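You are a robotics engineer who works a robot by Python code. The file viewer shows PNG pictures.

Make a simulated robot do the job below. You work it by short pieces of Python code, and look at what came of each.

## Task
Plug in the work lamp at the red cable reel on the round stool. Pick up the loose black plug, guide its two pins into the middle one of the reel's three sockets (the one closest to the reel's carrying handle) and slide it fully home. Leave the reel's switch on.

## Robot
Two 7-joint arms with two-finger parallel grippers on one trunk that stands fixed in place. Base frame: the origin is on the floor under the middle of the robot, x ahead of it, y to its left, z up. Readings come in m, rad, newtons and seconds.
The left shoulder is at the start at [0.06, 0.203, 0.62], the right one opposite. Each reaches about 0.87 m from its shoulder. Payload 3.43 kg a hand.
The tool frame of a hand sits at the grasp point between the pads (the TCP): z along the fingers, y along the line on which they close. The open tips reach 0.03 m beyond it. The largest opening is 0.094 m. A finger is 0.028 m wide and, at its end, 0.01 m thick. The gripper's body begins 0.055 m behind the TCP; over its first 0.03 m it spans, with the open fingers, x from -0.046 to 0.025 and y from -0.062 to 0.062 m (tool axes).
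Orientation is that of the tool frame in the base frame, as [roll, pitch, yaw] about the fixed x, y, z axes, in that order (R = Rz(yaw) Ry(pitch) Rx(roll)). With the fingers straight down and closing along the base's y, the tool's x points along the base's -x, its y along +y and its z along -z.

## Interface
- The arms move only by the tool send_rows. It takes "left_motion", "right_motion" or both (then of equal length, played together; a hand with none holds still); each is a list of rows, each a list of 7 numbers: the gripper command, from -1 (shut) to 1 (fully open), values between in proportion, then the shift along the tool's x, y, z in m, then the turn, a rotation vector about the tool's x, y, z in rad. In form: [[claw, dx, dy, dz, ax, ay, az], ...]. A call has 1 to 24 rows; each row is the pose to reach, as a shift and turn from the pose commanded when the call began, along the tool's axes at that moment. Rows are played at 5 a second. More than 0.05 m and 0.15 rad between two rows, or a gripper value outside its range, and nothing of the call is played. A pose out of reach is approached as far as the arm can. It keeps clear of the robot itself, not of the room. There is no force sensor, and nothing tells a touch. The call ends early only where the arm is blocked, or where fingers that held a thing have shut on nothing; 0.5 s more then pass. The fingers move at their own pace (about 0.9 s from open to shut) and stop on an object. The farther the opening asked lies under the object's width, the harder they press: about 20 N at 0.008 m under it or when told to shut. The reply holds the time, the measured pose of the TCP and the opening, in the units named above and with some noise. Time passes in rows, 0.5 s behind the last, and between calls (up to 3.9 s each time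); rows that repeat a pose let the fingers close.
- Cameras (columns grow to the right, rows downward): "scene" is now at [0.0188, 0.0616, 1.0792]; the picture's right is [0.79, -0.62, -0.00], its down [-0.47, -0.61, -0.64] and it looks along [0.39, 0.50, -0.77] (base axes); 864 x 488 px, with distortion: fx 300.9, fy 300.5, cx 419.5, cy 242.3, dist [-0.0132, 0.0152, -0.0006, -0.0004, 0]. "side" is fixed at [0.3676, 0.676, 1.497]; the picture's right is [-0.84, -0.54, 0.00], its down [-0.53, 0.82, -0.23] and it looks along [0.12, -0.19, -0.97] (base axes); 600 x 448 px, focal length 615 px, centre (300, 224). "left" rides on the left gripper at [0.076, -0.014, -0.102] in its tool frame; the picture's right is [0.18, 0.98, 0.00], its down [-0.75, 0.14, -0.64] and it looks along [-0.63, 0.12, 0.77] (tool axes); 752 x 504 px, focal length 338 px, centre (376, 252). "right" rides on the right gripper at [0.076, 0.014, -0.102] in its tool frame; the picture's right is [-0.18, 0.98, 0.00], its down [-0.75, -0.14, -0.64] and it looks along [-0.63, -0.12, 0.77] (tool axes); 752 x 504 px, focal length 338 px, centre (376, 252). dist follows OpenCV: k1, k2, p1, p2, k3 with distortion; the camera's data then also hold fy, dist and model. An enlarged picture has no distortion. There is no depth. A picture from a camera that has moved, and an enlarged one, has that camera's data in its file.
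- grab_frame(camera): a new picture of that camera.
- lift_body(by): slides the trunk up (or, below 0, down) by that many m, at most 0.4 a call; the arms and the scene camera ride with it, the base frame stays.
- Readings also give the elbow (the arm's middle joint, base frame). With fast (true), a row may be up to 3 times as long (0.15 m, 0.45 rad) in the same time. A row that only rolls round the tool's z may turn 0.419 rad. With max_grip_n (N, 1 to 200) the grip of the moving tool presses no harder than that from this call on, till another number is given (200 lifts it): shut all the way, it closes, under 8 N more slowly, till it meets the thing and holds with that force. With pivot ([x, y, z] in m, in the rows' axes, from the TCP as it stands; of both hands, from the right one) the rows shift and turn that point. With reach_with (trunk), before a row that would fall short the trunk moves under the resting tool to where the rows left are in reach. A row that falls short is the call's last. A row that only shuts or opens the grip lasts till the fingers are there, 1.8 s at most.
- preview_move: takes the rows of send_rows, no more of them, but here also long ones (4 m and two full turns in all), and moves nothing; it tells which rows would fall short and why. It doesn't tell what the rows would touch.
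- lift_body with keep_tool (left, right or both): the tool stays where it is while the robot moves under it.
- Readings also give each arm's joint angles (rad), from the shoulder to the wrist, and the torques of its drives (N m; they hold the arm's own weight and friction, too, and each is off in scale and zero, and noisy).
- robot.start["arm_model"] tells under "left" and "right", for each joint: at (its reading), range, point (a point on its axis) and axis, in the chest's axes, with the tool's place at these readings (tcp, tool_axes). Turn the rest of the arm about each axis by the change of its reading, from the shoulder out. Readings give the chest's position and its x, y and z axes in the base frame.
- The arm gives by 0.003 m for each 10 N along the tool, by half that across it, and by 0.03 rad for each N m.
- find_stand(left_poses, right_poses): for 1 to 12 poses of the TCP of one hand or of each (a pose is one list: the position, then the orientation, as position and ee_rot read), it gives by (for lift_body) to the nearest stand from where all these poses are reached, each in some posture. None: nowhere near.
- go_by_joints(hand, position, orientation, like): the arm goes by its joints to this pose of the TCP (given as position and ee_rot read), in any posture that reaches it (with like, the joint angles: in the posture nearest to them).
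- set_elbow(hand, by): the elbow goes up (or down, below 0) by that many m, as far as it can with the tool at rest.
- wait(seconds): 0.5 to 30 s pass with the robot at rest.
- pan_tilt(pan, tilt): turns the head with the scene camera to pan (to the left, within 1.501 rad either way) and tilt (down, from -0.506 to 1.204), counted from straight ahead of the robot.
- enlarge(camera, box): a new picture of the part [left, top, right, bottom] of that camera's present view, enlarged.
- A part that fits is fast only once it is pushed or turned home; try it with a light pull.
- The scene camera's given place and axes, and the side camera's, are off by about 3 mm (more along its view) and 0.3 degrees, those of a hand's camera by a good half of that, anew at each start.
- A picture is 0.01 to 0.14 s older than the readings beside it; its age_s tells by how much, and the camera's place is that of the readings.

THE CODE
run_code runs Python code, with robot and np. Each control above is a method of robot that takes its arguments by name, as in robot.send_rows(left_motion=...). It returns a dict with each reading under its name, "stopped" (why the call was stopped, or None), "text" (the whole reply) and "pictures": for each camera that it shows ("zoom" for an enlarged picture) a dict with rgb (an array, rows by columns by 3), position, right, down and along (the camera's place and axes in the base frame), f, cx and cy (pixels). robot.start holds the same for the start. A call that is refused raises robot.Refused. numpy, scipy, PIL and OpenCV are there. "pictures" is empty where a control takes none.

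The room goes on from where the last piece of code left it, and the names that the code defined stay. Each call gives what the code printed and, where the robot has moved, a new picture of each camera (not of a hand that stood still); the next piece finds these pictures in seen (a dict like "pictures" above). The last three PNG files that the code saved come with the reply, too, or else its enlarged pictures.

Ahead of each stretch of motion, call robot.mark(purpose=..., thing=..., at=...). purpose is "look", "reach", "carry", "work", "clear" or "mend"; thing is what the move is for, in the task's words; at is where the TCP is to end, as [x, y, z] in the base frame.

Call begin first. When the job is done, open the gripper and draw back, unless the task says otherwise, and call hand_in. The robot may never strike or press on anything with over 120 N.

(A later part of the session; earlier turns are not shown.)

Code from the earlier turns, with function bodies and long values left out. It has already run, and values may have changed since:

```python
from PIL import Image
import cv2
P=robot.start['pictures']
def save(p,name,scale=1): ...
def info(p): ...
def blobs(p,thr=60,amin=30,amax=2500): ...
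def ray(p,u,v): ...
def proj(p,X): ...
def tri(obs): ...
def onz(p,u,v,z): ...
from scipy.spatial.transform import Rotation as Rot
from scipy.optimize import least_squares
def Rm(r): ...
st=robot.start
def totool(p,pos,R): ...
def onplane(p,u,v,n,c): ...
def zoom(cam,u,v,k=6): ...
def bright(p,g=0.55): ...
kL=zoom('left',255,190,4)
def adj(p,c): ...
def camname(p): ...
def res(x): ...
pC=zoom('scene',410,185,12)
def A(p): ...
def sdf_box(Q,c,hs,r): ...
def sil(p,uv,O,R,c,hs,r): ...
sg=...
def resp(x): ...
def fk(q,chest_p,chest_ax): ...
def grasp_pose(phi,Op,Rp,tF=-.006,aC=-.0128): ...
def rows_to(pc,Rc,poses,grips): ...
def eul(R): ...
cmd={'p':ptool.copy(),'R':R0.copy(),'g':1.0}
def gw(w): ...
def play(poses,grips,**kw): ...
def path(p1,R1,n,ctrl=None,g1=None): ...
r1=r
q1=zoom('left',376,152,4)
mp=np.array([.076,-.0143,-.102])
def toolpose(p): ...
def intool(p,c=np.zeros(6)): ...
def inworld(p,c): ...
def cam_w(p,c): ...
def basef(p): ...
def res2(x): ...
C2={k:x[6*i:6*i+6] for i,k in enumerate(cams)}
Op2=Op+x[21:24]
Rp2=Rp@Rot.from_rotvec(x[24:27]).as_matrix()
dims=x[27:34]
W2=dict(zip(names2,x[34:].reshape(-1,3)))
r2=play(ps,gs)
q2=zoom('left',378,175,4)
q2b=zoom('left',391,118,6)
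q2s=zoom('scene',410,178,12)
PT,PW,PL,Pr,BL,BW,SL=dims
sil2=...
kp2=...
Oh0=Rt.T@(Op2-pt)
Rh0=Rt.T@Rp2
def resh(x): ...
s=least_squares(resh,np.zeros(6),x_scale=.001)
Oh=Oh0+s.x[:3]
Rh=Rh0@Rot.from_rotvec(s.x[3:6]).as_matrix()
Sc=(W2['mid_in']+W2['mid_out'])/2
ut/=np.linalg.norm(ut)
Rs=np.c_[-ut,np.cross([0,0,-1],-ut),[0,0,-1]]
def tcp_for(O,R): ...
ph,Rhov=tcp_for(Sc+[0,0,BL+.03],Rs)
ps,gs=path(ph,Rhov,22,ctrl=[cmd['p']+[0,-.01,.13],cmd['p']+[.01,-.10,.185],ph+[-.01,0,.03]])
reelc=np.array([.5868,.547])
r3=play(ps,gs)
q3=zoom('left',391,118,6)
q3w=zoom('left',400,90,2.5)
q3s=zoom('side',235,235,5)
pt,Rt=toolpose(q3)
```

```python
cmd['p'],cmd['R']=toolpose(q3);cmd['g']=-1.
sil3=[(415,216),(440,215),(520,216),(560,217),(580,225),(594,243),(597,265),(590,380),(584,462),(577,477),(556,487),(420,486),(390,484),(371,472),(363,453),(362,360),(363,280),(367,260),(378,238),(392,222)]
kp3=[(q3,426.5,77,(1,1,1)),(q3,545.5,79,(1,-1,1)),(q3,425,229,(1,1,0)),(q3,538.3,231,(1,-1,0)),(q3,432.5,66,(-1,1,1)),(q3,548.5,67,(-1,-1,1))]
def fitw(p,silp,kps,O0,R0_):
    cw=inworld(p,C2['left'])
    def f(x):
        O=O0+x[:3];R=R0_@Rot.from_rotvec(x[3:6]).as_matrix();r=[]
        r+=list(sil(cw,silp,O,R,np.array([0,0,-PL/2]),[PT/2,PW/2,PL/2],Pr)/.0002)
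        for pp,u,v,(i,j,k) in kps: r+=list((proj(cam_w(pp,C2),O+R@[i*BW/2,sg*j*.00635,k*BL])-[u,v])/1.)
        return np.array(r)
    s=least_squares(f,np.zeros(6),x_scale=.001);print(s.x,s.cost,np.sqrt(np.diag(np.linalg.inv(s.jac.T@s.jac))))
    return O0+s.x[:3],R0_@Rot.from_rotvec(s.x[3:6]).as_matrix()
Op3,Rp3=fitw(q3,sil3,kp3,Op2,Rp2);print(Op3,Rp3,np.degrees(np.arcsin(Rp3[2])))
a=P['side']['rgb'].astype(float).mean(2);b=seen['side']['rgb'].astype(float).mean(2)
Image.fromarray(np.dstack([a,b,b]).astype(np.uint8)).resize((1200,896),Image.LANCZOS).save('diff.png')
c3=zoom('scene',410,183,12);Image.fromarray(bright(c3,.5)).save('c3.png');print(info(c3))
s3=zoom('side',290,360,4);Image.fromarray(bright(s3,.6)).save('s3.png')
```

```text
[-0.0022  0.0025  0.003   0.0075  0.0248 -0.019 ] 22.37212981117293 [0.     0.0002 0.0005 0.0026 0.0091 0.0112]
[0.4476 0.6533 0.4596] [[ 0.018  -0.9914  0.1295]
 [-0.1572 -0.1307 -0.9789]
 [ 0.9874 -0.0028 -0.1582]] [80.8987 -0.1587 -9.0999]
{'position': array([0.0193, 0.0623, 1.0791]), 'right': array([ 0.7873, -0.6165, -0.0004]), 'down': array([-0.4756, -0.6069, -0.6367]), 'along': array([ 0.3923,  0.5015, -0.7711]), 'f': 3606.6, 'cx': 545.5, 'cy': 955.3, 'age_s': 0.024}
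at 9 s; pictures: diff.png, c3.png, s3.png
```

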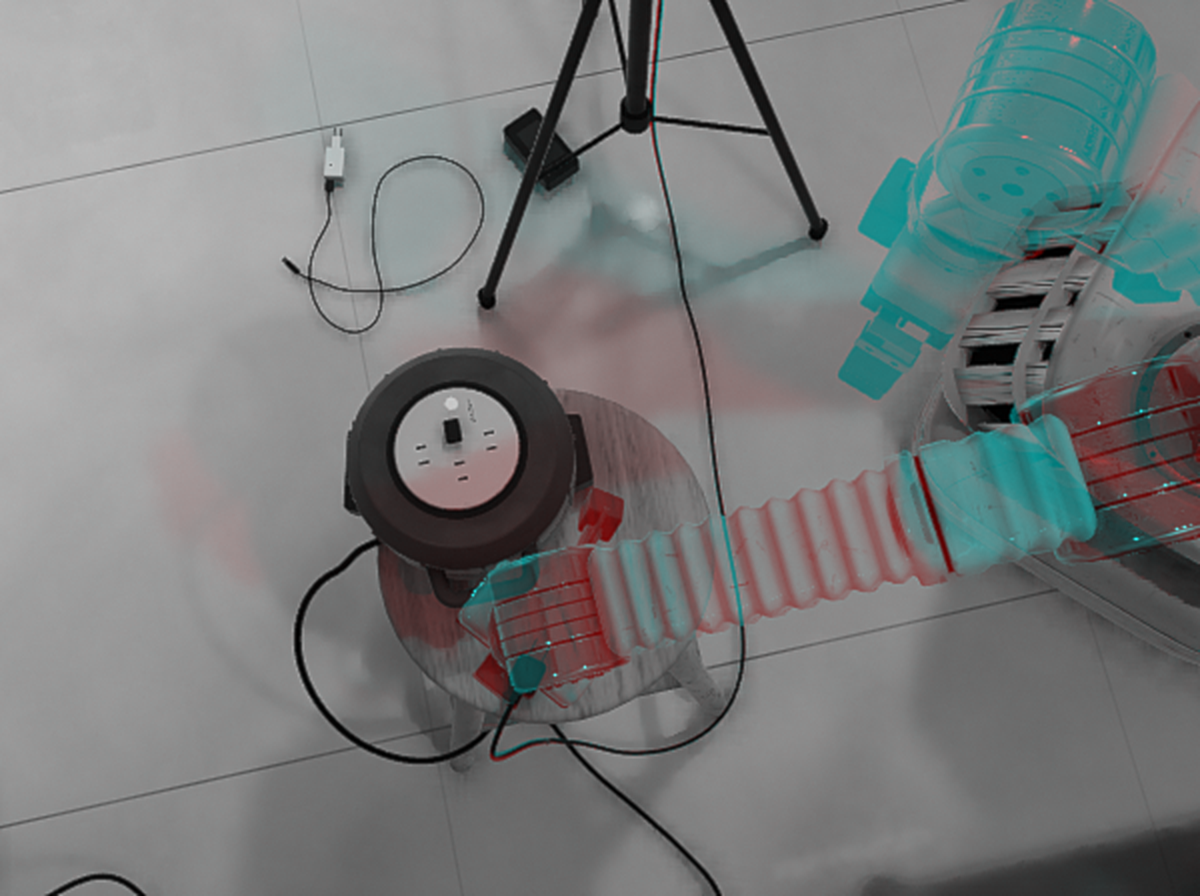

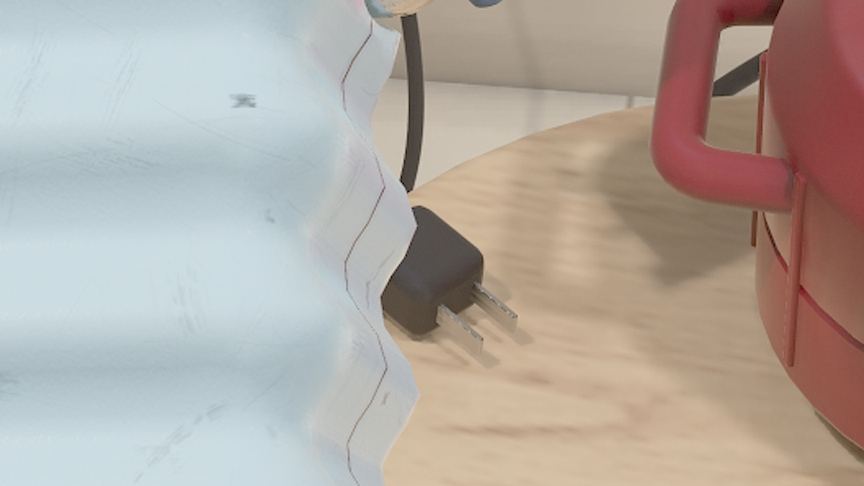

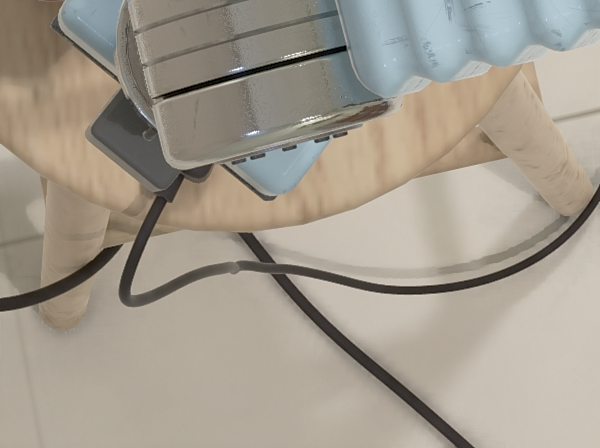

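```python
zt=(Op2+Rp2@[BW/2,0,BL])[2]
for p,uvs in((pC,[(493,324),(528,301)]),(q2s,[(491.5,407),(526,383)]),(c3,[(482.5,339),(517,315)])):
    print([onz(adj(p,C2['scene']),*uv,zt) for uv in uvs])
print([onz(inworld(q3,C2['left']),*uv,zt) for uv in[(545.5,79),(426.5,77)]])
print([onz(inworld(q2b,C2['left']),*uv,zt) for uv in[(489.5,112),(300.5,72.5)]])
print([onz(inworld(q1,C2['left']),*uv,zt) for uv in[(456.5,48),(358.5,27.5)]])
for rr,q in((st,kL),(r1,q1),(r2,q2),(r3,q3)):
    f_=fk(rr['left_joint angles'],rr['chest position'],rr['chest axes'])[0]
    print(f_,np.array(rr['left_position'])-f_,toolpose(q)[0]-f_)
# outline of the old and new grip on the plug's side
def draw(ax,O,R,col):
    c=np.array([R.T@(np.array(v)-O) for v in([.014,0,-.01],[.014,0,.03],[-.014,0,.03],[-.014,0,-.01])])*1000
    cv2.polylines(ax,[np.int32(np.c_[550+c[:,2]*10,300-c[:,0]*10])],False,col,2)
im=np.full((520,760,3),255,np.uint8)
cv2.rectangle(im,(550-281,300-97),(550,300+97),(0,0,0),2);cv2.rectangle(im,(550-227,300-43),(550-54,300+43),(150,150,150),1);cv2.rectangle(im,(550,269),(708,331),(0,0,0),1)
draw(im,Oh,Rh,(255,0,0))
for phi,col in((68,(0,160,0)),):
    pg3,Rg3=grasp_pose(phi,Op2,Rp2,tF=-.0102,aC=-.0115);draw(im,Rg3.T@(Op2-pg3),Rg3.T@Rp2,col)
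    print(phi,(pg3+Rg3@[-.014,0,.03])[2]-((Op2+Rp2@[-PT/2+Pr,0,-Pr])[2]-Pr),Rp2.T@(pg3+Rg3@mp-Op2))
Image.fromarray(im).save('grip.png')
```

```text
[array([0.4457, 0.6341, 0.4568]), array([0.4584, 0.6356, 0.4568])]
[array([0.4456, 0.6341, 0.4568]), array([0.4584, 0.636 , 0.4568])]
[array([0.4456, 0.638 , 0.4568]), array([0.4584, 0.6399, 0.4568])]
[array([0.4435, 0.638 , 0.4568]), array([0.4562, 0.6395, 0.4568])]
[array([0.4448, 0.6323, 0.4568]), array([0.4574, 0.6338, 0.4568])]
[array([0.4456, 0.6341, 0.4568]), array([0.4581, 0.6356, 0.4568])]
[0.3485 0.3694 0.8385] [ 0.0015  0.     -0.0007] [ 0.0002  0.0017 -0.0024]
[0.4451 0.6785 0.529 ] [ 0.0001  0.0005 -0.0018] [-0.0003  0.0016 -0.0025]
[0.4457 0.6823 0.4867] [-0.0009  0.0002 -0.0017] [-0.001   0.0006 -0.001 ]
[0.4535 0.6475 0.5927] [-0.0005  0.0002 -0.0014] [-0.0018 -0.0002 -0.0006]
68 0.0002473622183746249 [ 0.1407 -0.0143 -0.0032]
at 9 s; pictures: grip.png
```

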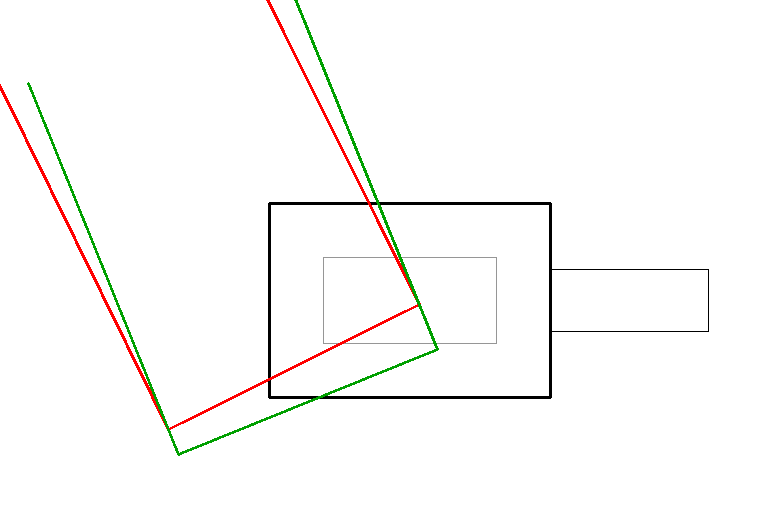

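```python
cmd['p']=np.array([0.4532,0.648,0.5912]);cmd['R']=Rot.from_matrix([toolpose(q3)[1],Rm(r3['left_ee_rot'])]).mean().as_matrix()
Op4=Op2+[-.0005,.003,.001];Rp4=Rp2
pg4,Rg4=grasp_pose(67.5,Op4,Rp4,tF=-.0097,aC=-.0113)
tp=pg4+[0,0,.009]
ps,gs=path(tp,Rg4,9,ctrl=[tp+[0,0,.05]])
gs=[gw(w) for w in(.02,.036,.046)]+[gw(.046)]*6
robot.mark(purpose='mend',thing='the loose black plug, which slipped back onto the stool',at=list(map(float,pg4)))
r4=play(ps,gs)
q4=zoom('left',382,156,3.2);q4b=zoom('left',388,128,6);c4=zoom('scene',410,178,12)
for n,z in (('q4',q4),('q4b',q4b),('c4',c4)):
    Image.fromarray(bright(z,.55)).save(n+'.png');print(info(z))
pt,Rt=toolpose(q4);print(pt-cmd['p'],Rot.from_matrix(Rt@cmd['R'].T).as_rotvec())
```

```text
time: 11.6
left_position: [0.446, 0.6854, 0.4909]
left_ee_rot: [-3.118, -0.212, -1.46]
left_grip_width: 0.0457
left_joint angles: [0.801, 0.867, -0.278, 0.663, 0.169, 1.484, 0.705]
left_joint torques: [-4.54, -19.96, 0.39, -6.98, 0.31, 0.17, 0.0]
left_elbow: [0.2512, 0.4686, 0.7312]
right_position: [0.308, 0.0495, 0.8546]
right_ee_rot: [-3.14, -0.002, -3.139]
right_grip_width: 0.0941
right_joint angles: [-0.986, 0.312, 0.021, 1.328, -0.195, 1.796, 0.991]
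right_joint torques: [-2.23, -8.48, 1.09, -6.52, -0.04, 0.09, 0.06]
right_elbow: [0.1394, -0.2007, 0.9571]
left joints allow a turn about the tool's z of: [3.84, -2.443]
trunk travel left (down, up): [-0.175, 0.075]
chest position: [0.0026, 0.0008, 0.6193]
chest axes: [[1.0, 0.0, -0.002], [0.0, 1.0, -0.0022], [0.002, 0.0022, 1.0]]
head pan, tilt: [0.906, 0.878]
stopped None
cmd [0.4451 0.6851 0.4908] meas-cmd [0.0009 0.0003 0.0001] rot [-0.0027 -0.0032 -0.0047]
{'position': array([0.4622, 0.6345, 0.6081]), 'right': array([-0.9562, -0.2922,  0.017 ]), 'down': array([-0.251 ,  0.8488,  0.4653]), 'along': array([-0.1503,  0.4407, -0.885 ]), 'f': 1076.8, 'cx': 356.9, 'cy': 557.9, 'age_s': 0.036}
{'position': array([0.4622, 0.6345, 0.6081]), 'right': array([-0.9562, -0.2922,  0.017 ]), 'down': array([-0.251 ,  0.8488,  0.4653]), 'along': array([-0.1503,  0.4407, -0.885 ]), 'f': 2017.0, 'cx': 304.4, 'cy': 992.1, 'age_s': 0.036}
{'position': array([0.0195, 0.0627, 1.0791]), 'right': array([ 0.7873, -0.6165, -0.0003]), 'down': array([-0.4757, -0.6072, -0.6364]), 'along': array([ 0.3922,  0.5012, -0.7713]), 'f': 3606.6, 'cx': 545.5, 'cy': 1015.5, 'age_s': 0.017}
[-0.0005  0.0004  0.0013] [-0.0039 -0.0029 -0.0062]
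at 12 s; pictures: scene, left, side, q4.png, q4b.png, c4.png
```

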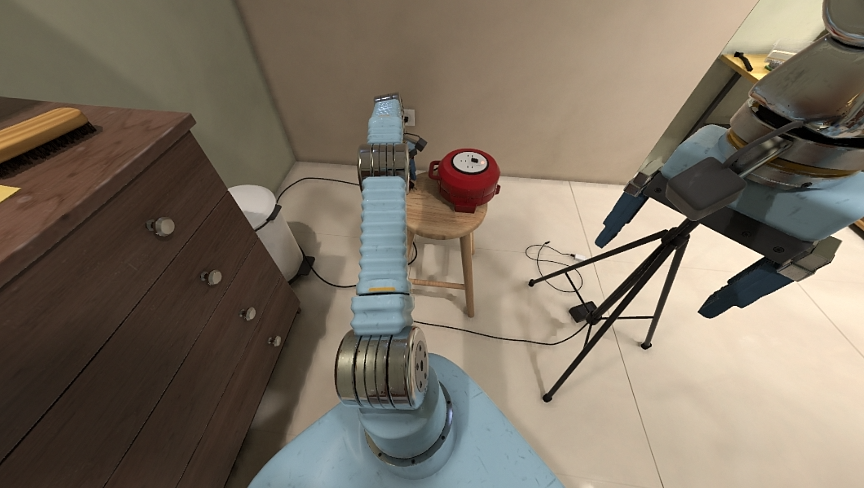

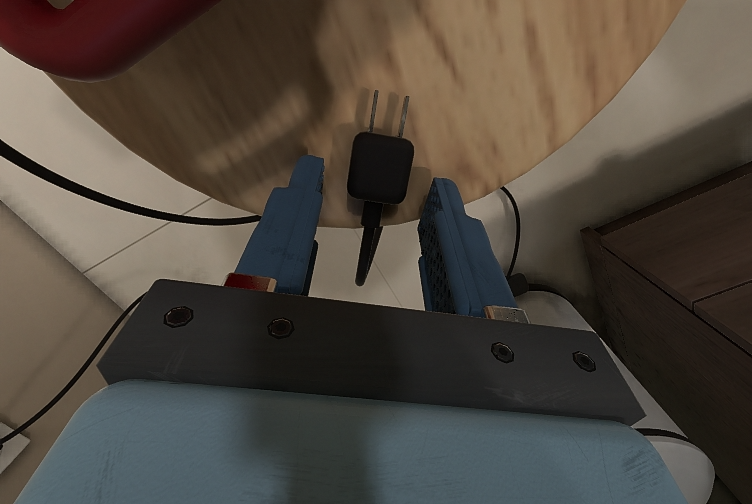

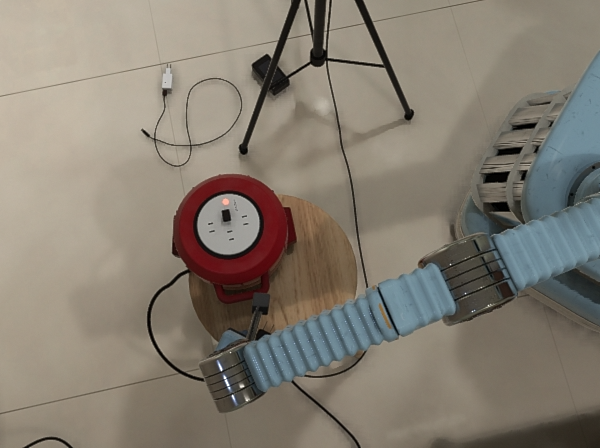

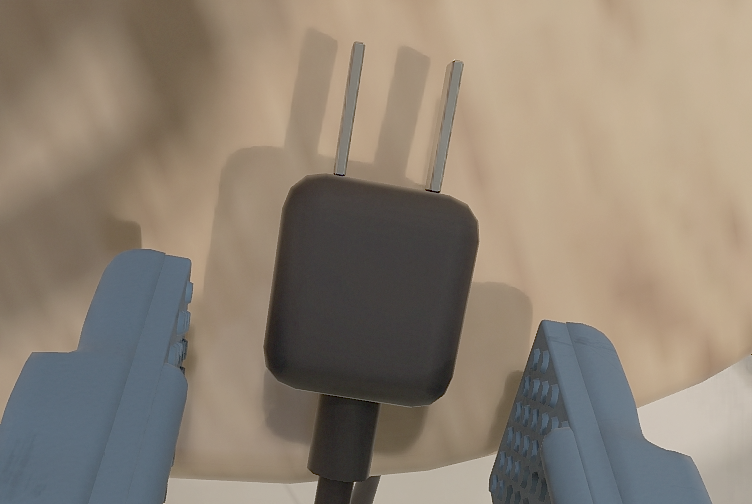

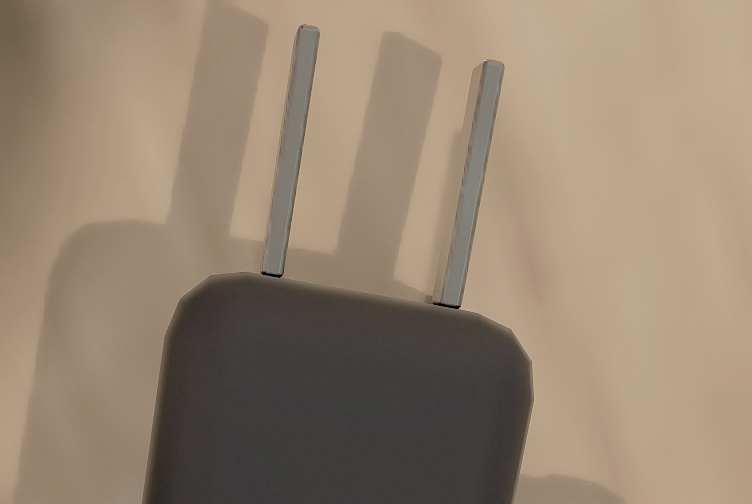

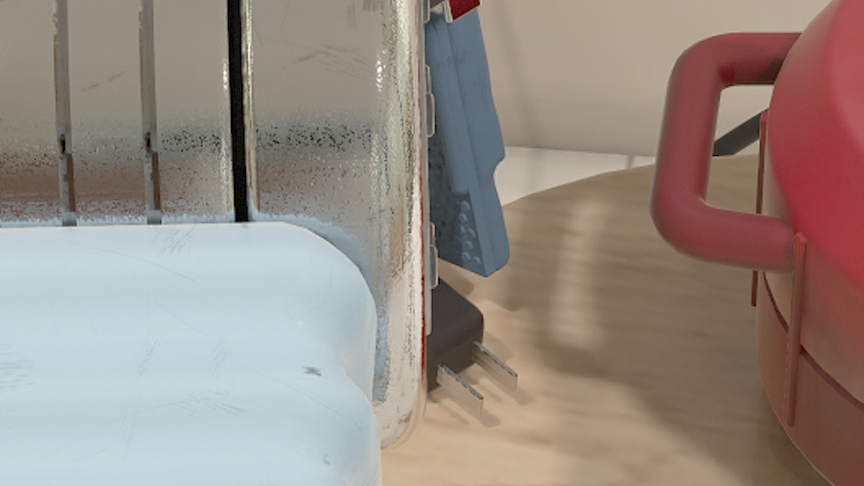

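```python
sil4=[(307,176),(327,174),(390,184),(448,195),(467,205),(478,222),(479,243),(465,312),(450,381),(444,395),(431,404),(412,406),(350,397),(295,388),(274,376),(265,361),(264,346),(273,274),(283,207),(291,189)]
kp4=[(q4b,309,25.5,(1,1,1)),(q4b,493.5,60.5,(1,-1,1)),(q4b,272,274.5,(1,1,0)),(q4b,450,306,(1,-1,0)),(q4b,481.5,70.5,(-1,-1,1))]
def fitw(p,silp,kps,O0,R0_,sr=.01):
    cw=inworld(p,C2['left'])
    def f(x):
        O=O0+x[:3];R=R0_@Rot.from_rotvec(x[3:6]).as_matrix();r=list(x[3:]/sr)
        r+=list(sil(cw,silp,O,R,np.array([0,0,-PL/2]),[PT/2,PW/2,PL/2],Pr)/.0002)
        for pp,u,v,(i,j,k) in kps: r+=list((proj(cam_w(pp,C2),O+R@[i*BW/2,sg*j*.00635,k*BL])-[u,v])/1.)
        return np.array(r)
    s=least_squares(f,np.zeros(6),x_scale=.001);print(s.x,s.cost,np.sqrt(np.diag(np.linalg.inv(s.jac.T@s.jac))))
    return O0+s.x[:3],R0_@Rot.from_rotvec(s.x[3:6]).as_matrix()
Op5,Rp5=fitw(q4,sil4,kp4,Op4,Rp4);print(Op5,np.degrees(np.arcsin(Rp5[2])))
pt,Rt=toolpose(q4)
cs=adj(c4,C2['scene'])
tipB,e1=tri([(inworld(q4b,C2['left']),309,25.5),(cs,517,374)]);tipA,e3=tri([(inworld(q4b,C2['left']),493.5,60.5),(cs,482.5,398)]);fc,e2=tri([(inworld(q4,C2['left']),190.5,259),(cs,486,277)])
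print(tipA,tipB,fc,e1,e2,e3,'corner-tipB',fc-tipB,'model',pt+Rt@[.0134,-.0239,.03]-(Op5+Rp5@[BW/2,-.00635,BL]))
zs=(Op5+Rp5@[-PT/2+Pr,0,-Pr])[2]-Pr
pg5,Rg5=grasp_pose(67.5,Op5,Rp5,tF=-.0102,aC=-.0113);print(pg5-pt,zs)
for sy in(-1,1): print(pg5+Rg5@[-.014,sy*.013,.03],pg5+Rg5@[-.014,sy*.03,.03])
print([onz(inworld(q4,C2['left']),u,v,zs-.008) for u,v in[(180,478),(300,483),(480,458),(640,406)]])
```

```text
[-0.0005  0.0001  0.0004  0.0043  0.0171 -0.0056] 6.88524547695137 [0.     0.     0.0003 0.002  0.0065 0.0074]
[0.4489 0.6539 0.458 ] [80.4196 -0.8818 -9.539 ]
[0.4447 0.637  0.4583] [0.4573 0.6386 0.4586] [0.471  0.6695 0.4639] [0.0001 0.0001] [0. 0.] [0.0001 0.0001] corner-tipB [0.0137 0.0309 0.0053] model [0.0139 0.0303 0.0075]
[-0.0001  0.0001 -0.0109] 0.4492775424198895
[0.457  0.6942 0.449 ] [0.4739 0.6963 0.4493]
[0.4313 0.6909 0.4486] [0.4144 0.6888 0.4483]
[array([0.466 , 0.7111, 0.4413]), array([0.4465, 0.7063, 0.4413]), array([0.4189, 0.6933, 0.4413]), array([0.397 , 0.6772, 0.4413])]
at 12 s; pictures: none, as the robot has not moved
```

```python
dR=Rt@cmd['R'].T
tp=cmd['p']+[-.0001,-.0002,-.0096];tR_=dR.T@Rg5
print(Rot.from_matrix(tR_@cmd['R'].T).as_rotvec())
ps,gs=path(tp,tR_,3,g1=gw(.038))
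ps.append(ps[-1]);gs.append(-1.0)
robot.mark(purpose='mend',thing='the loose black plug',at=list(map(float,tp)))
r5=play(ps,gs)
q5=zoom('left',382,156,3.2);q5b=zoom('left',388,128,6);c5=zoom('scene',410,178,12)
for n,z in (('q5',q5),('q5b',q5b),('c5',c5)):
    Image.fromarray(bright(z,.55)).save(n+'.png')
pt,Rt=toolpose(q5);print(pt-pg5,Rot.from_matrix(Rt@Rg5.T).as_rotvec())
```

```text
[-0.0138  0.0055  0.0111]
time: 13.0
left_position: [0.4451, 0.6844, 0.4816]
left_ee_rot: [-3.129, -0.222, -1.441]
left_grip_width: 0.0252
left_joint angles: [0.808, 0.89, -0.276, 0.648, 0.175, 1.487, 0.723]
left_joint torques: [-4.62, -19.44, 0.13, -7.62, 0.21, 0.25, 0.04]
left_elbow: [0.2509, 0.4721, 0.7253]
right_position: [0.308, 0.0495, 0.8546]
right_ee_rot: [-3.14, -0.002, -3.139]
right_grip_width: 0.0941
right_joint angles: [-0.986, 0.312, 0.021, 1.328, -0.195, 1.796, 0.99]
right_joint torques: [-2.27, -8.49, 1.09, -6.77, -0.01, 0.03, 0.03]
right_elbow: [0.1394, -0.2007, 0.9571]
left joints allow a turn about the tool's z of: [3.84, -2.443]
trunk travel left (down, up): [-0.175, 0.075]
chest position: [0.0026, 0.0008, 0.6193]
chest axes: [[1.0, 0.0, -0.002], [0.0, 1.0, -0.0021], [0.002, 0.0021, 1.0]]
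head pan, tilt: [0.906, 0.878]
stopped None
cmd [0.445  0.6849 0.4812] meas-cmd [ 0.0001 -0.0005  0.0004] rot [-0.0001  0.0007  0.0009]
[-0.0004  0.      0.0008] [0.0048 0.0029 0.0062]
at 13 s; pictures: scene, left, side, q5.png, q5b.png, c5.png
```

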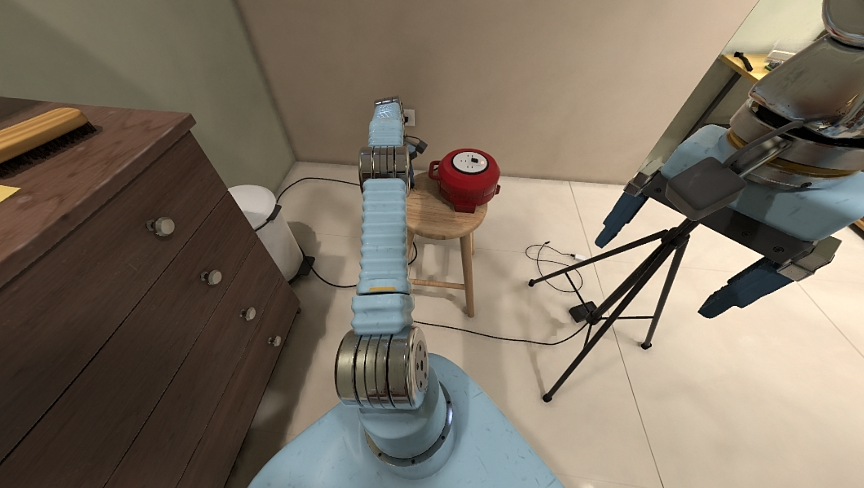

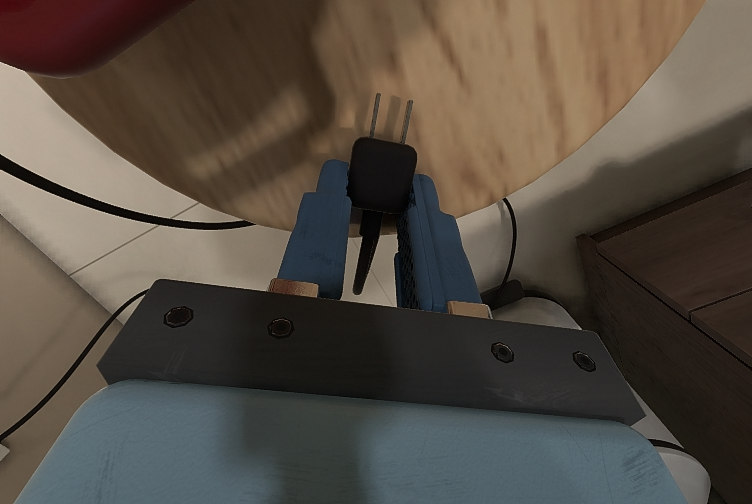

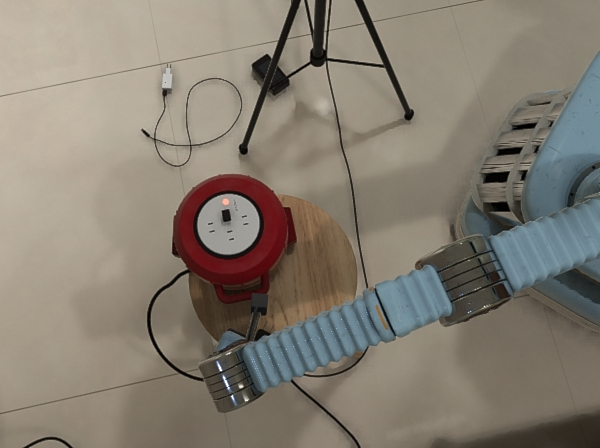

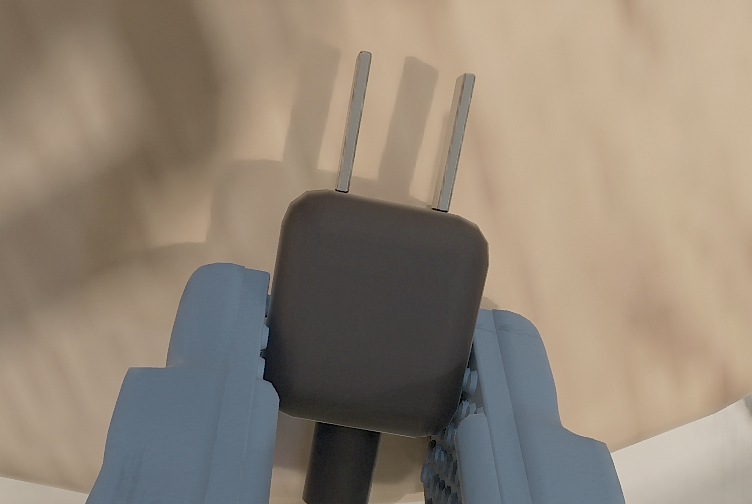

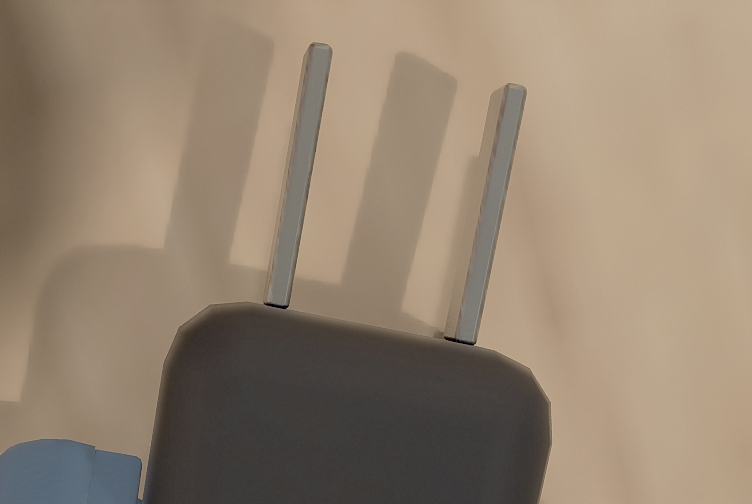

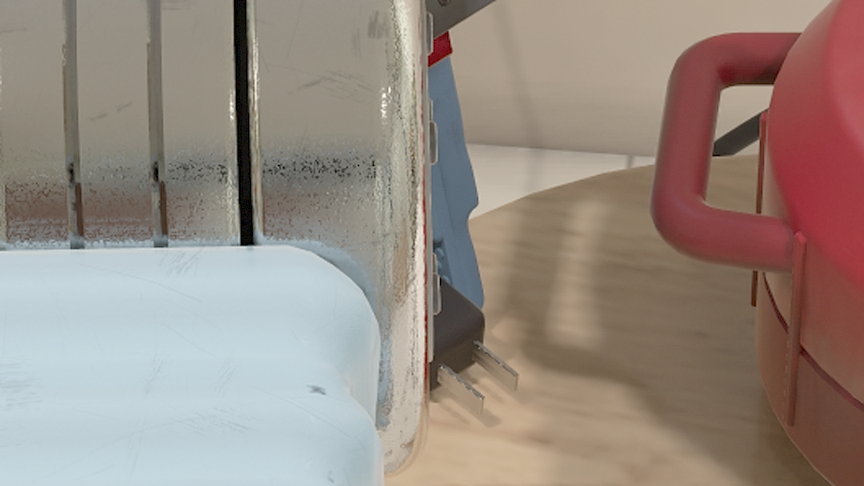

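```python
sil5=[(308,191),(328,189),(395,202),(456,214),(477,225),(488,244),(488,266),(475,322),(438,435),(417,437),(350,427),(296,418),(272,285),(282,223),(290,204)]
kp5=[(q5b,320.5,43,(1,1,1)),(q5b,515.5,84,(1,-1,1)),(q5b,276,305.5,(1,1,0)),(q5b,464.5,343,(1,-1,0)),(q5b,502,96,(-1,-1,1))]
Op6,Rp6=fitw(q5,sil5,kp5,Op5,Rp5)
Oh=Rt.T@(Op6-pt);Rh=Rt.T@Rp6;print(Oh,Rh,np.degrees(np.arctan2(Rh[0,2],Rh[2,2])))
for c in([.014,0,.03],[-.014,0,.03],mp): print(Rh.T@(np.array(c)-Oh))
ph,Rhov=tcp_for(Sc+[0,0,BL+.03],Rs)
tp=cmd['p']+[.001,-.014,.026]
ps,gs=path(tp,cmd['R'],6,ctrl=[cmd['p']+[0,-.002,.012]])
robot.mark(purpose='carry',thing='the black plug to the middle socket of the cable reel',at=list(map(float,ph)))
r6=play(ps,gs)
q6=zoom('left',382,156,3.2);q6b=zoom('left',388,128,6);c6=zoom('scene',410,178,12)
for n,z in (('q6',q6),('q6b',q6b),('c6',c6)):
    Image.fromarray(bright(z,.55)).save(n+'.png')
```

```text
[-0.0005  0.0006 -0.0003 -0.0037 -0.0004 -0.0121] 5.730770057419802 [0.     0.     0.0003 0.0023 0.0064 0.0068]
[0.0254 0.0002 0.0305] [[ 0.3783 -0.0054  0.9257]
 [-0.0089  0.9999  0.0094]
 [-0.9257 -0.0118  0.3782]] 67.7773889938241
[-0.0039 -0.0001 -0.0108]
[-0.0145  0.     -0.0367]
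[ 0.1419 -0.0132 -0.0034]
time: 14.6
left_position: [0.4461, 0.671, 0.5087]
left_ee_rot: [-3.129, -0.219, -1.441]
left_grip_width: 0.0252
left_joint angles: [0.764, 0.806, -0.284, 0.744, 0.161, 1.475, 0.74]
left_joint torques: [-4.47, -18.81, 0.29, -7.74, 0.31, 0.38, 0.03]
left_elbow: [0.2498, 0.4604, 0.7519]
right_position: [0.308, 0.0495, 0.8546]
right_ee_rot: [-3.14, -0.002, -3.139]
right_grip_width: 0.0941
right_joint angles: [-0.986, 0.312, 0.021, 1.328, -0.195, 1.798, 0.991]
right_joint torques: [-2.32, -8.8, 1.24, -6.61, -0.02, -0.02, 0.01]
right_elbow: [0.1394, -0.2007, 0.9571]
left joints allow a turn about the tool's z of: [4.014, -2.443]
trunk travel left (down, up): [-0.175, 0.075]
chest position: [0.0026, 0.0007, 0.6193]
chest axes: [[1.0, 0.0, -0.002], [0.0, 1.0, -0.002], [0.002, 0.002, 1.0]]
head pan, tilt: [0.906, 0.878]
stopped None
cmd [0.446  0.6709 0.5072] meas-cmd [0.0001 0.0001 0.0015] rot [0.0029 0.0011 0.0009]
at 15 s; pictures: scene, left, side, q6.png, q6b.png, c6.png
```

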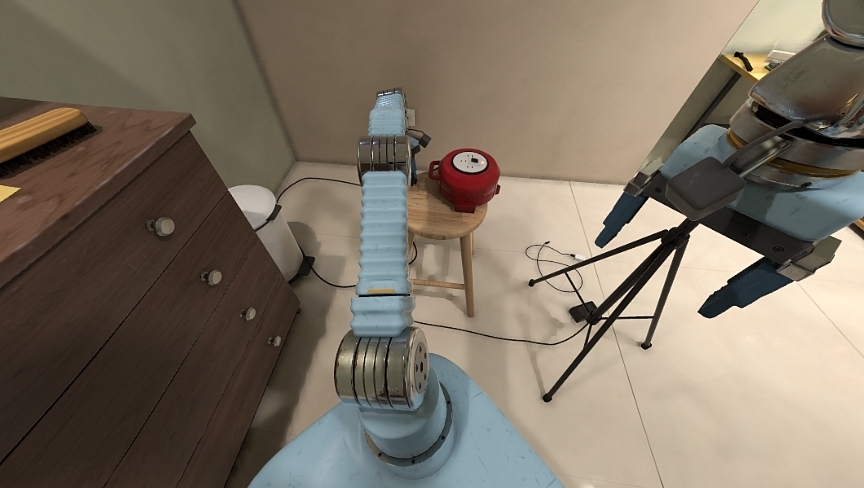

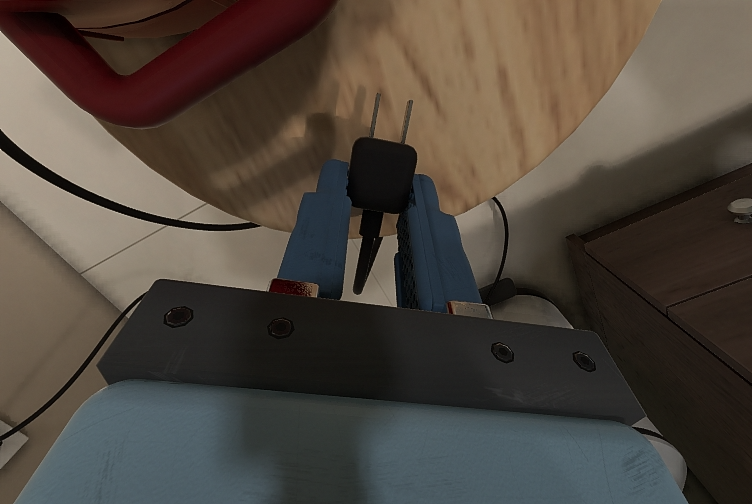

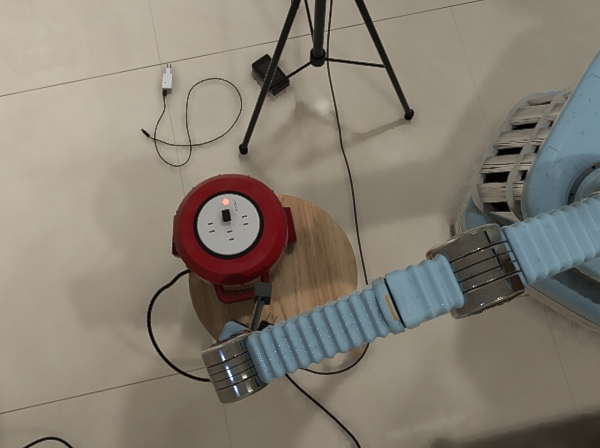

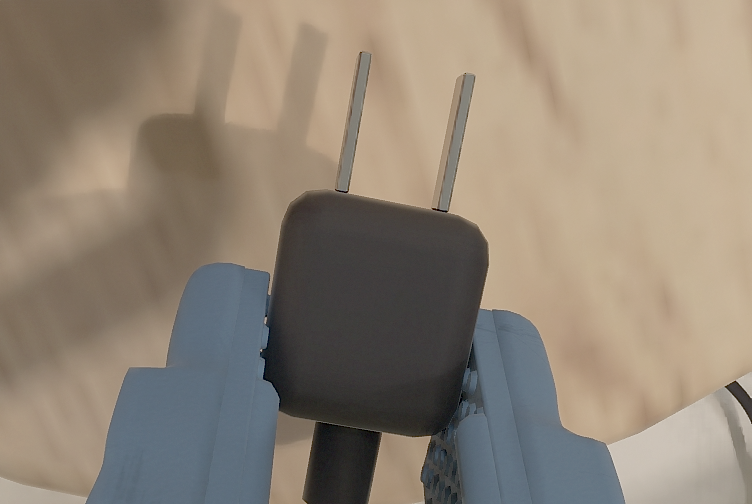

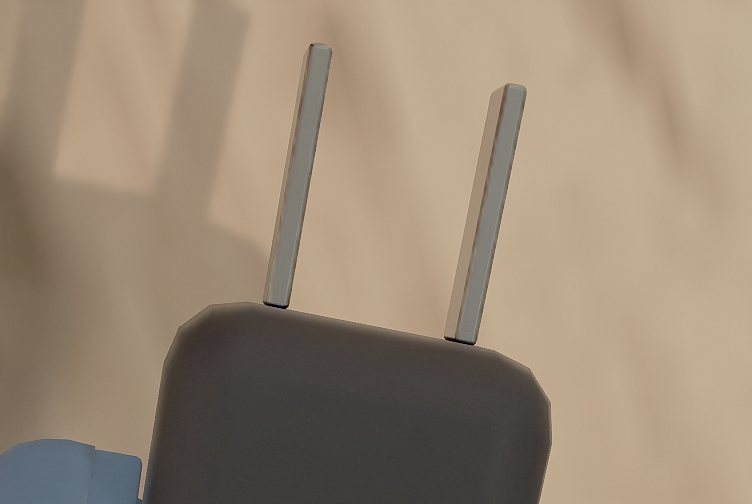

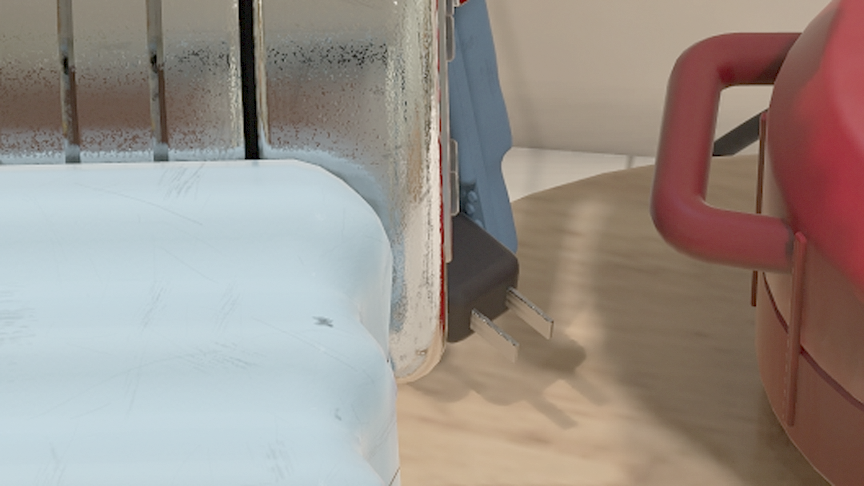

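```python
ph,Rhov=tcp_for(Sc+[0,-.001,BL+.031],Rs)
ps,gs=path(ph,Rhov,24,ctrl=[cmd['p']+[0,-.025,.10],cmd['p']+[.012,-.095,.16],ph+[-.012,0,.025]])
cl=[]
for p,R in ps:
    tip=p+R@(Oh+Rh@[0,0,BL]);cam=p+R@mp;cl.append([np.linalg.norm(tip[:2]-reelc),tip[2],np.linalg.norm(cam[:2]-reelc),cam[2]])
cl=np.array(cl);print(cl[::2])
pv=robot.preview_move(left_motion=rows_to(cmd['p'],cmd['R'],ps[1:]+[(ph-[0,0,.055],Rhov)],gs));print(pv['text'])
assert 'every row is in reach' in pv['text'] and cl[cl[:,0]<.11,1].min()>.58 and cl[:,2].min()>.13
robot.mark(purpose='carry',thing='the black plug to the middle socket of the cable reel',at=list(map(float,ph)))
r7=play(ps,gs)
q7b=zoom('left',388,128,6);q7w=zoom('left',400,90,2.5);s7=zoom('side',232,232,5)
for n,z in (('q7b',q7b),('q7w',q7w),('s7',s7)):
    Image.fromarray(bright(z,.65)).save(n+'.png');print(info(z))
pt,Rt=toolpose(q7b);print(pt-cmd['p'],Rot.from_matrix(Rt@cmd['R'].T).as_rotvec())
```

```text
[[0.1551 0.4821 0.142  0.6253]
 [0.1543 0.4946 0.1398 0.6375]
 [0.1514 0.5155 0.1374 0.657 ]
 [0.1448 0.5402 0.1376 0.6772]
 [0.133  0.5637 0.1422 0.6921]
 [0.1155 0.5823 0.1494 0.6975]
 [0.0933 0.5939 0.1553 0.6919]
 [0.0692 0.5985 0.1572 0.6768]
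 [0.0474 0.5976 0.1548 0.656 ]
 [0.0318 0.5938 0.15   0.6346]
 [0.0243 0.5895 0.1456 0.617 ]
 [0.0225 0.5868 0.1432 0.607 ]]
every row is in reach
time: 19.7
left_position: [0.5566, 0.5493, 0.638]
left_ee_rot: [-3.124, 1.184, -2.348]
left_grip_width: 0.0252
left_joint angles: [-0.007, 0.283, -0.513, 1.957, -2.48, 0.548, 2.505]
left_joint torques: [-4.32, -10.0, 1.7, -7.43, -0.4, 1.15, 0.05]
left_elbow: [0.1848, 0.3273, 0.9158]
right_position: [0.3081, 0.0495, 0.8546]
right_ee_rot: [-3.14, -0.002, -3.139]
right_grip_width: 0.0941
right_joint angles: [-0.986, 0.314, 0.021, 1.326, -0.195, 1.798, 0.991]
right_joint torques: [-2.45, -8.38, 1.17, -6.49, -0.01, 0.04, -0.01]
right_elbow: [0.1351, -0.2023, 0.9562]
left joints allow a turn about the tool's z of: [6.109, -0.524]
trunk travel left (down, up): [-0.175, 0.075]
chest position: [0.0026, 0.0003, 0.6193]
chest axes: [[1.0, 0.0, -0.0019], [0.0, 1.0, -0.0013], [0.0019, 0.0013, 1.0]]
head pan, tilt: [0.906, 0.878]
stopped None
cmd [0.5571 0.5492 0.6372] meas-cmd [-0.0005  0.0001  0.0008] rot [ 0.0028  0.0012 -0.0034]
{'position': array([0.4797, 0.4532, 0.6055]), 'right': array([-0.7381,  0.6511, -0.1771]), 'down': array([-0.3255, -0.1136,  0.9387]), 'along': array([0.5911, 0.7504, 0.2956]), 'f': 2017.0, 'cx': 304.4, 'cy': 992.1, 'age_s': 0.04}
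{'position': array([0.4797, 0.4532, 0.6055]), 'right': array([-0.7381,  0.6511, -0.1771]), 'down': array([-0.3255, -0.1136,  0.9387]), 'along': array([0.5911, 0.7504, 0.2956]), 'f': 843.2, 'cx': 316.1, 'cy': 628.8, 'age_s': 0.04}
{'position': array([0.3676, 0.676 , 1.497 ]), 'right': array([-0.8416, -0.5401,  0.    ]), 'down': array([-0.5255,  0.8189, -0.2307]), 'along': array([ 0.1246, -0.1942, -0.973 ]), 'f': 3063.5, 'cx': 638.5, 'cy': 184.2, 'age_s': 0.041}
[0.0002 0.0006 0.0002] [ 0.0041  0.0015 -0.0037]
at 20 s; pictures: scene, left, side, q7b.png, q7w.png, s7.png
```

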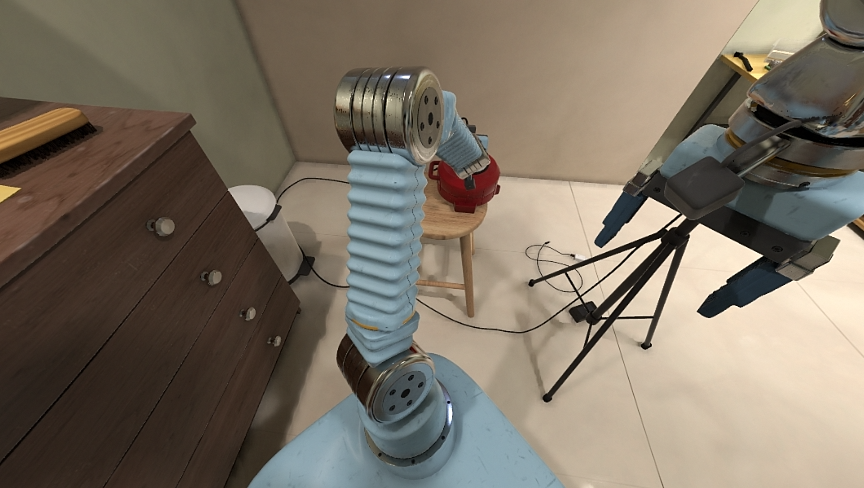

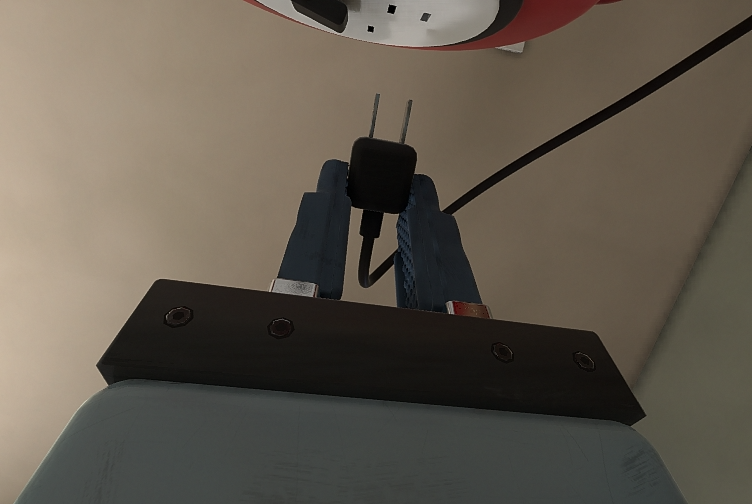

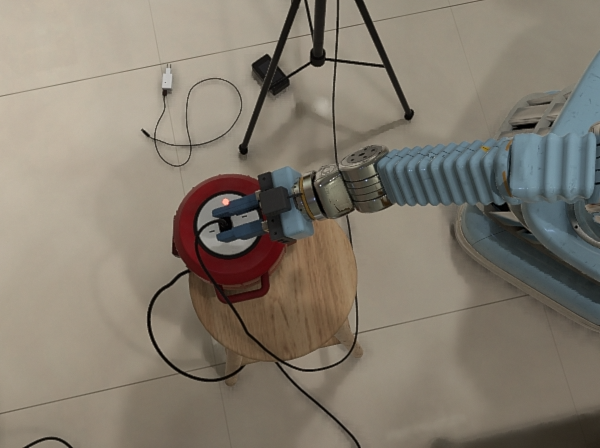

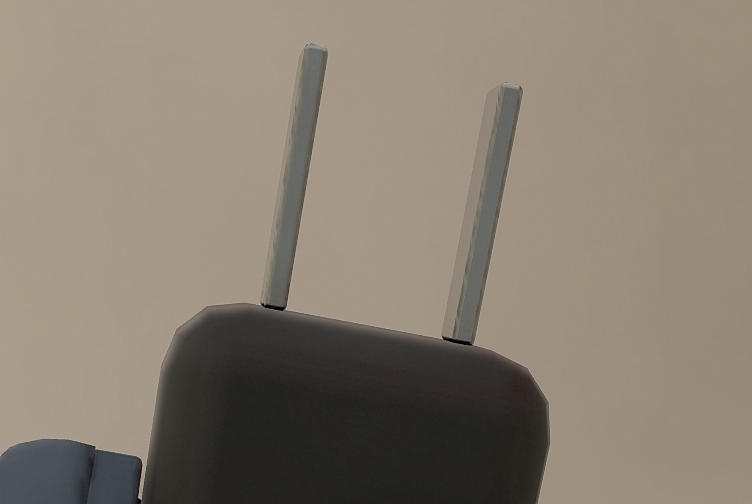

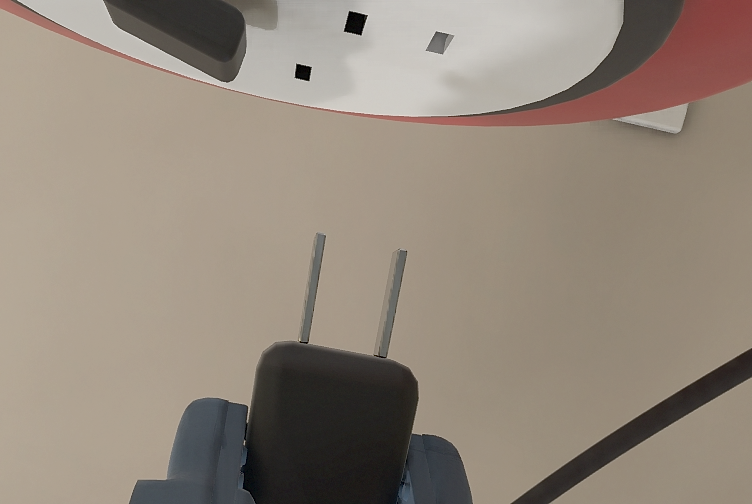

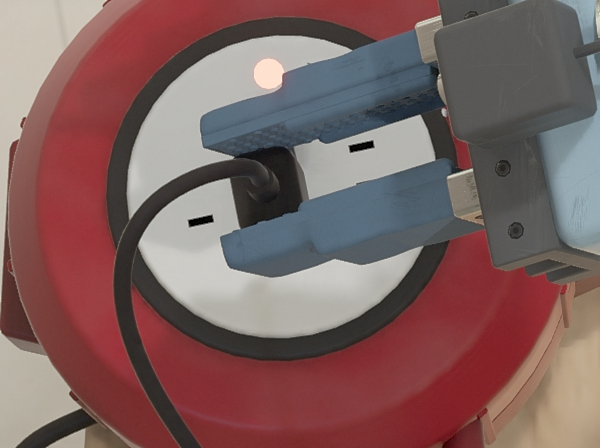

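```python
q7s=zoom('left',395,42,6);s7b=zoom('side',226,224,10);q7=zoom('left',382,156,3.2)
for n,z in (('q7s',q7s),('s7b',s7b),('q7',q7)):
    Image.fromarray(bright(z,.55 if n!='q7s' else 1)).save(n+'.png');print(info(z))
cw=inworld(q7s,C2['left'])
for k in W2: 
    if k[:3] in('mid','far','nea'): print(k,proj(cw,W2[k]))
print(blobs(q7s,60,100,6000))
```

```text
{'position': array([0.4797, 0.4532, 0.6055]), 'right': array([-0.7381,  0.6511, -0.1771]), 'down': array([-0.3255, -0.1136,  0.9387]), 'along': array([0.5911, 0.7504, 0.2956]), 'f': 2017.0, 'cx': 262.6, 'cy': 1504.0, 'age_s': 0.04}
{'position': array([0.3676, 0.676 , 1.497 ]), 'right': array([-0.8416, -0.5401,  0.    ]), 'down': array([-0.5255,  0.8189, -0.2307]), 'along': array([ 0.1246, -0.1942, -0.973 ]), 'f': 6154.3, 'cx': 1040.0, 'cy': 224.0, 'age_s': 0.041}
{'position': array([0.4797, 0.4532, 0.6055]), 'right': array([-0.7381,  0.6511, -0.1771]), 'down': array([-0.3255, -0.1136,  0.9387]), 'along': array([0.5911, 0.7504, 0.2956]), 'f': 1076.8, 'cx': 356.9, 'cy': 557.9, 'age_s': 0.04}
near_in [  33.9284 -328.6238]
near_out [ 304.2578 -261.7227]
mid_in [373.9024  -1.068 ]
mid_out [578.8989  46.7332]
far_in [70.3551 86.2102]
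far_out [244.3178 124.7883]
[(np.float64(356.37), np.float64(54.91), np.int64(2297), ((46.141178131103516, 52.164268493652344), 14.534457206726074)), (np.float64(559.55), np.float64(85.0), np.int64(425), ((38.288230895996094, 27.76710319519043), 12.528807640075684)), (np.float64(230.81), np.float64(172.8), np.int64(1303), ((38.63488006591797, 35.69314193725586), 11.309932708740234)), (np.float64(678.24), np.float64(269.92), np.int64(1332), ((15.243494987487793, 242.39842224121094), 83.84252166748047))]
at 20 s; pictures: q7s.png, s7b.png, q7.png
```

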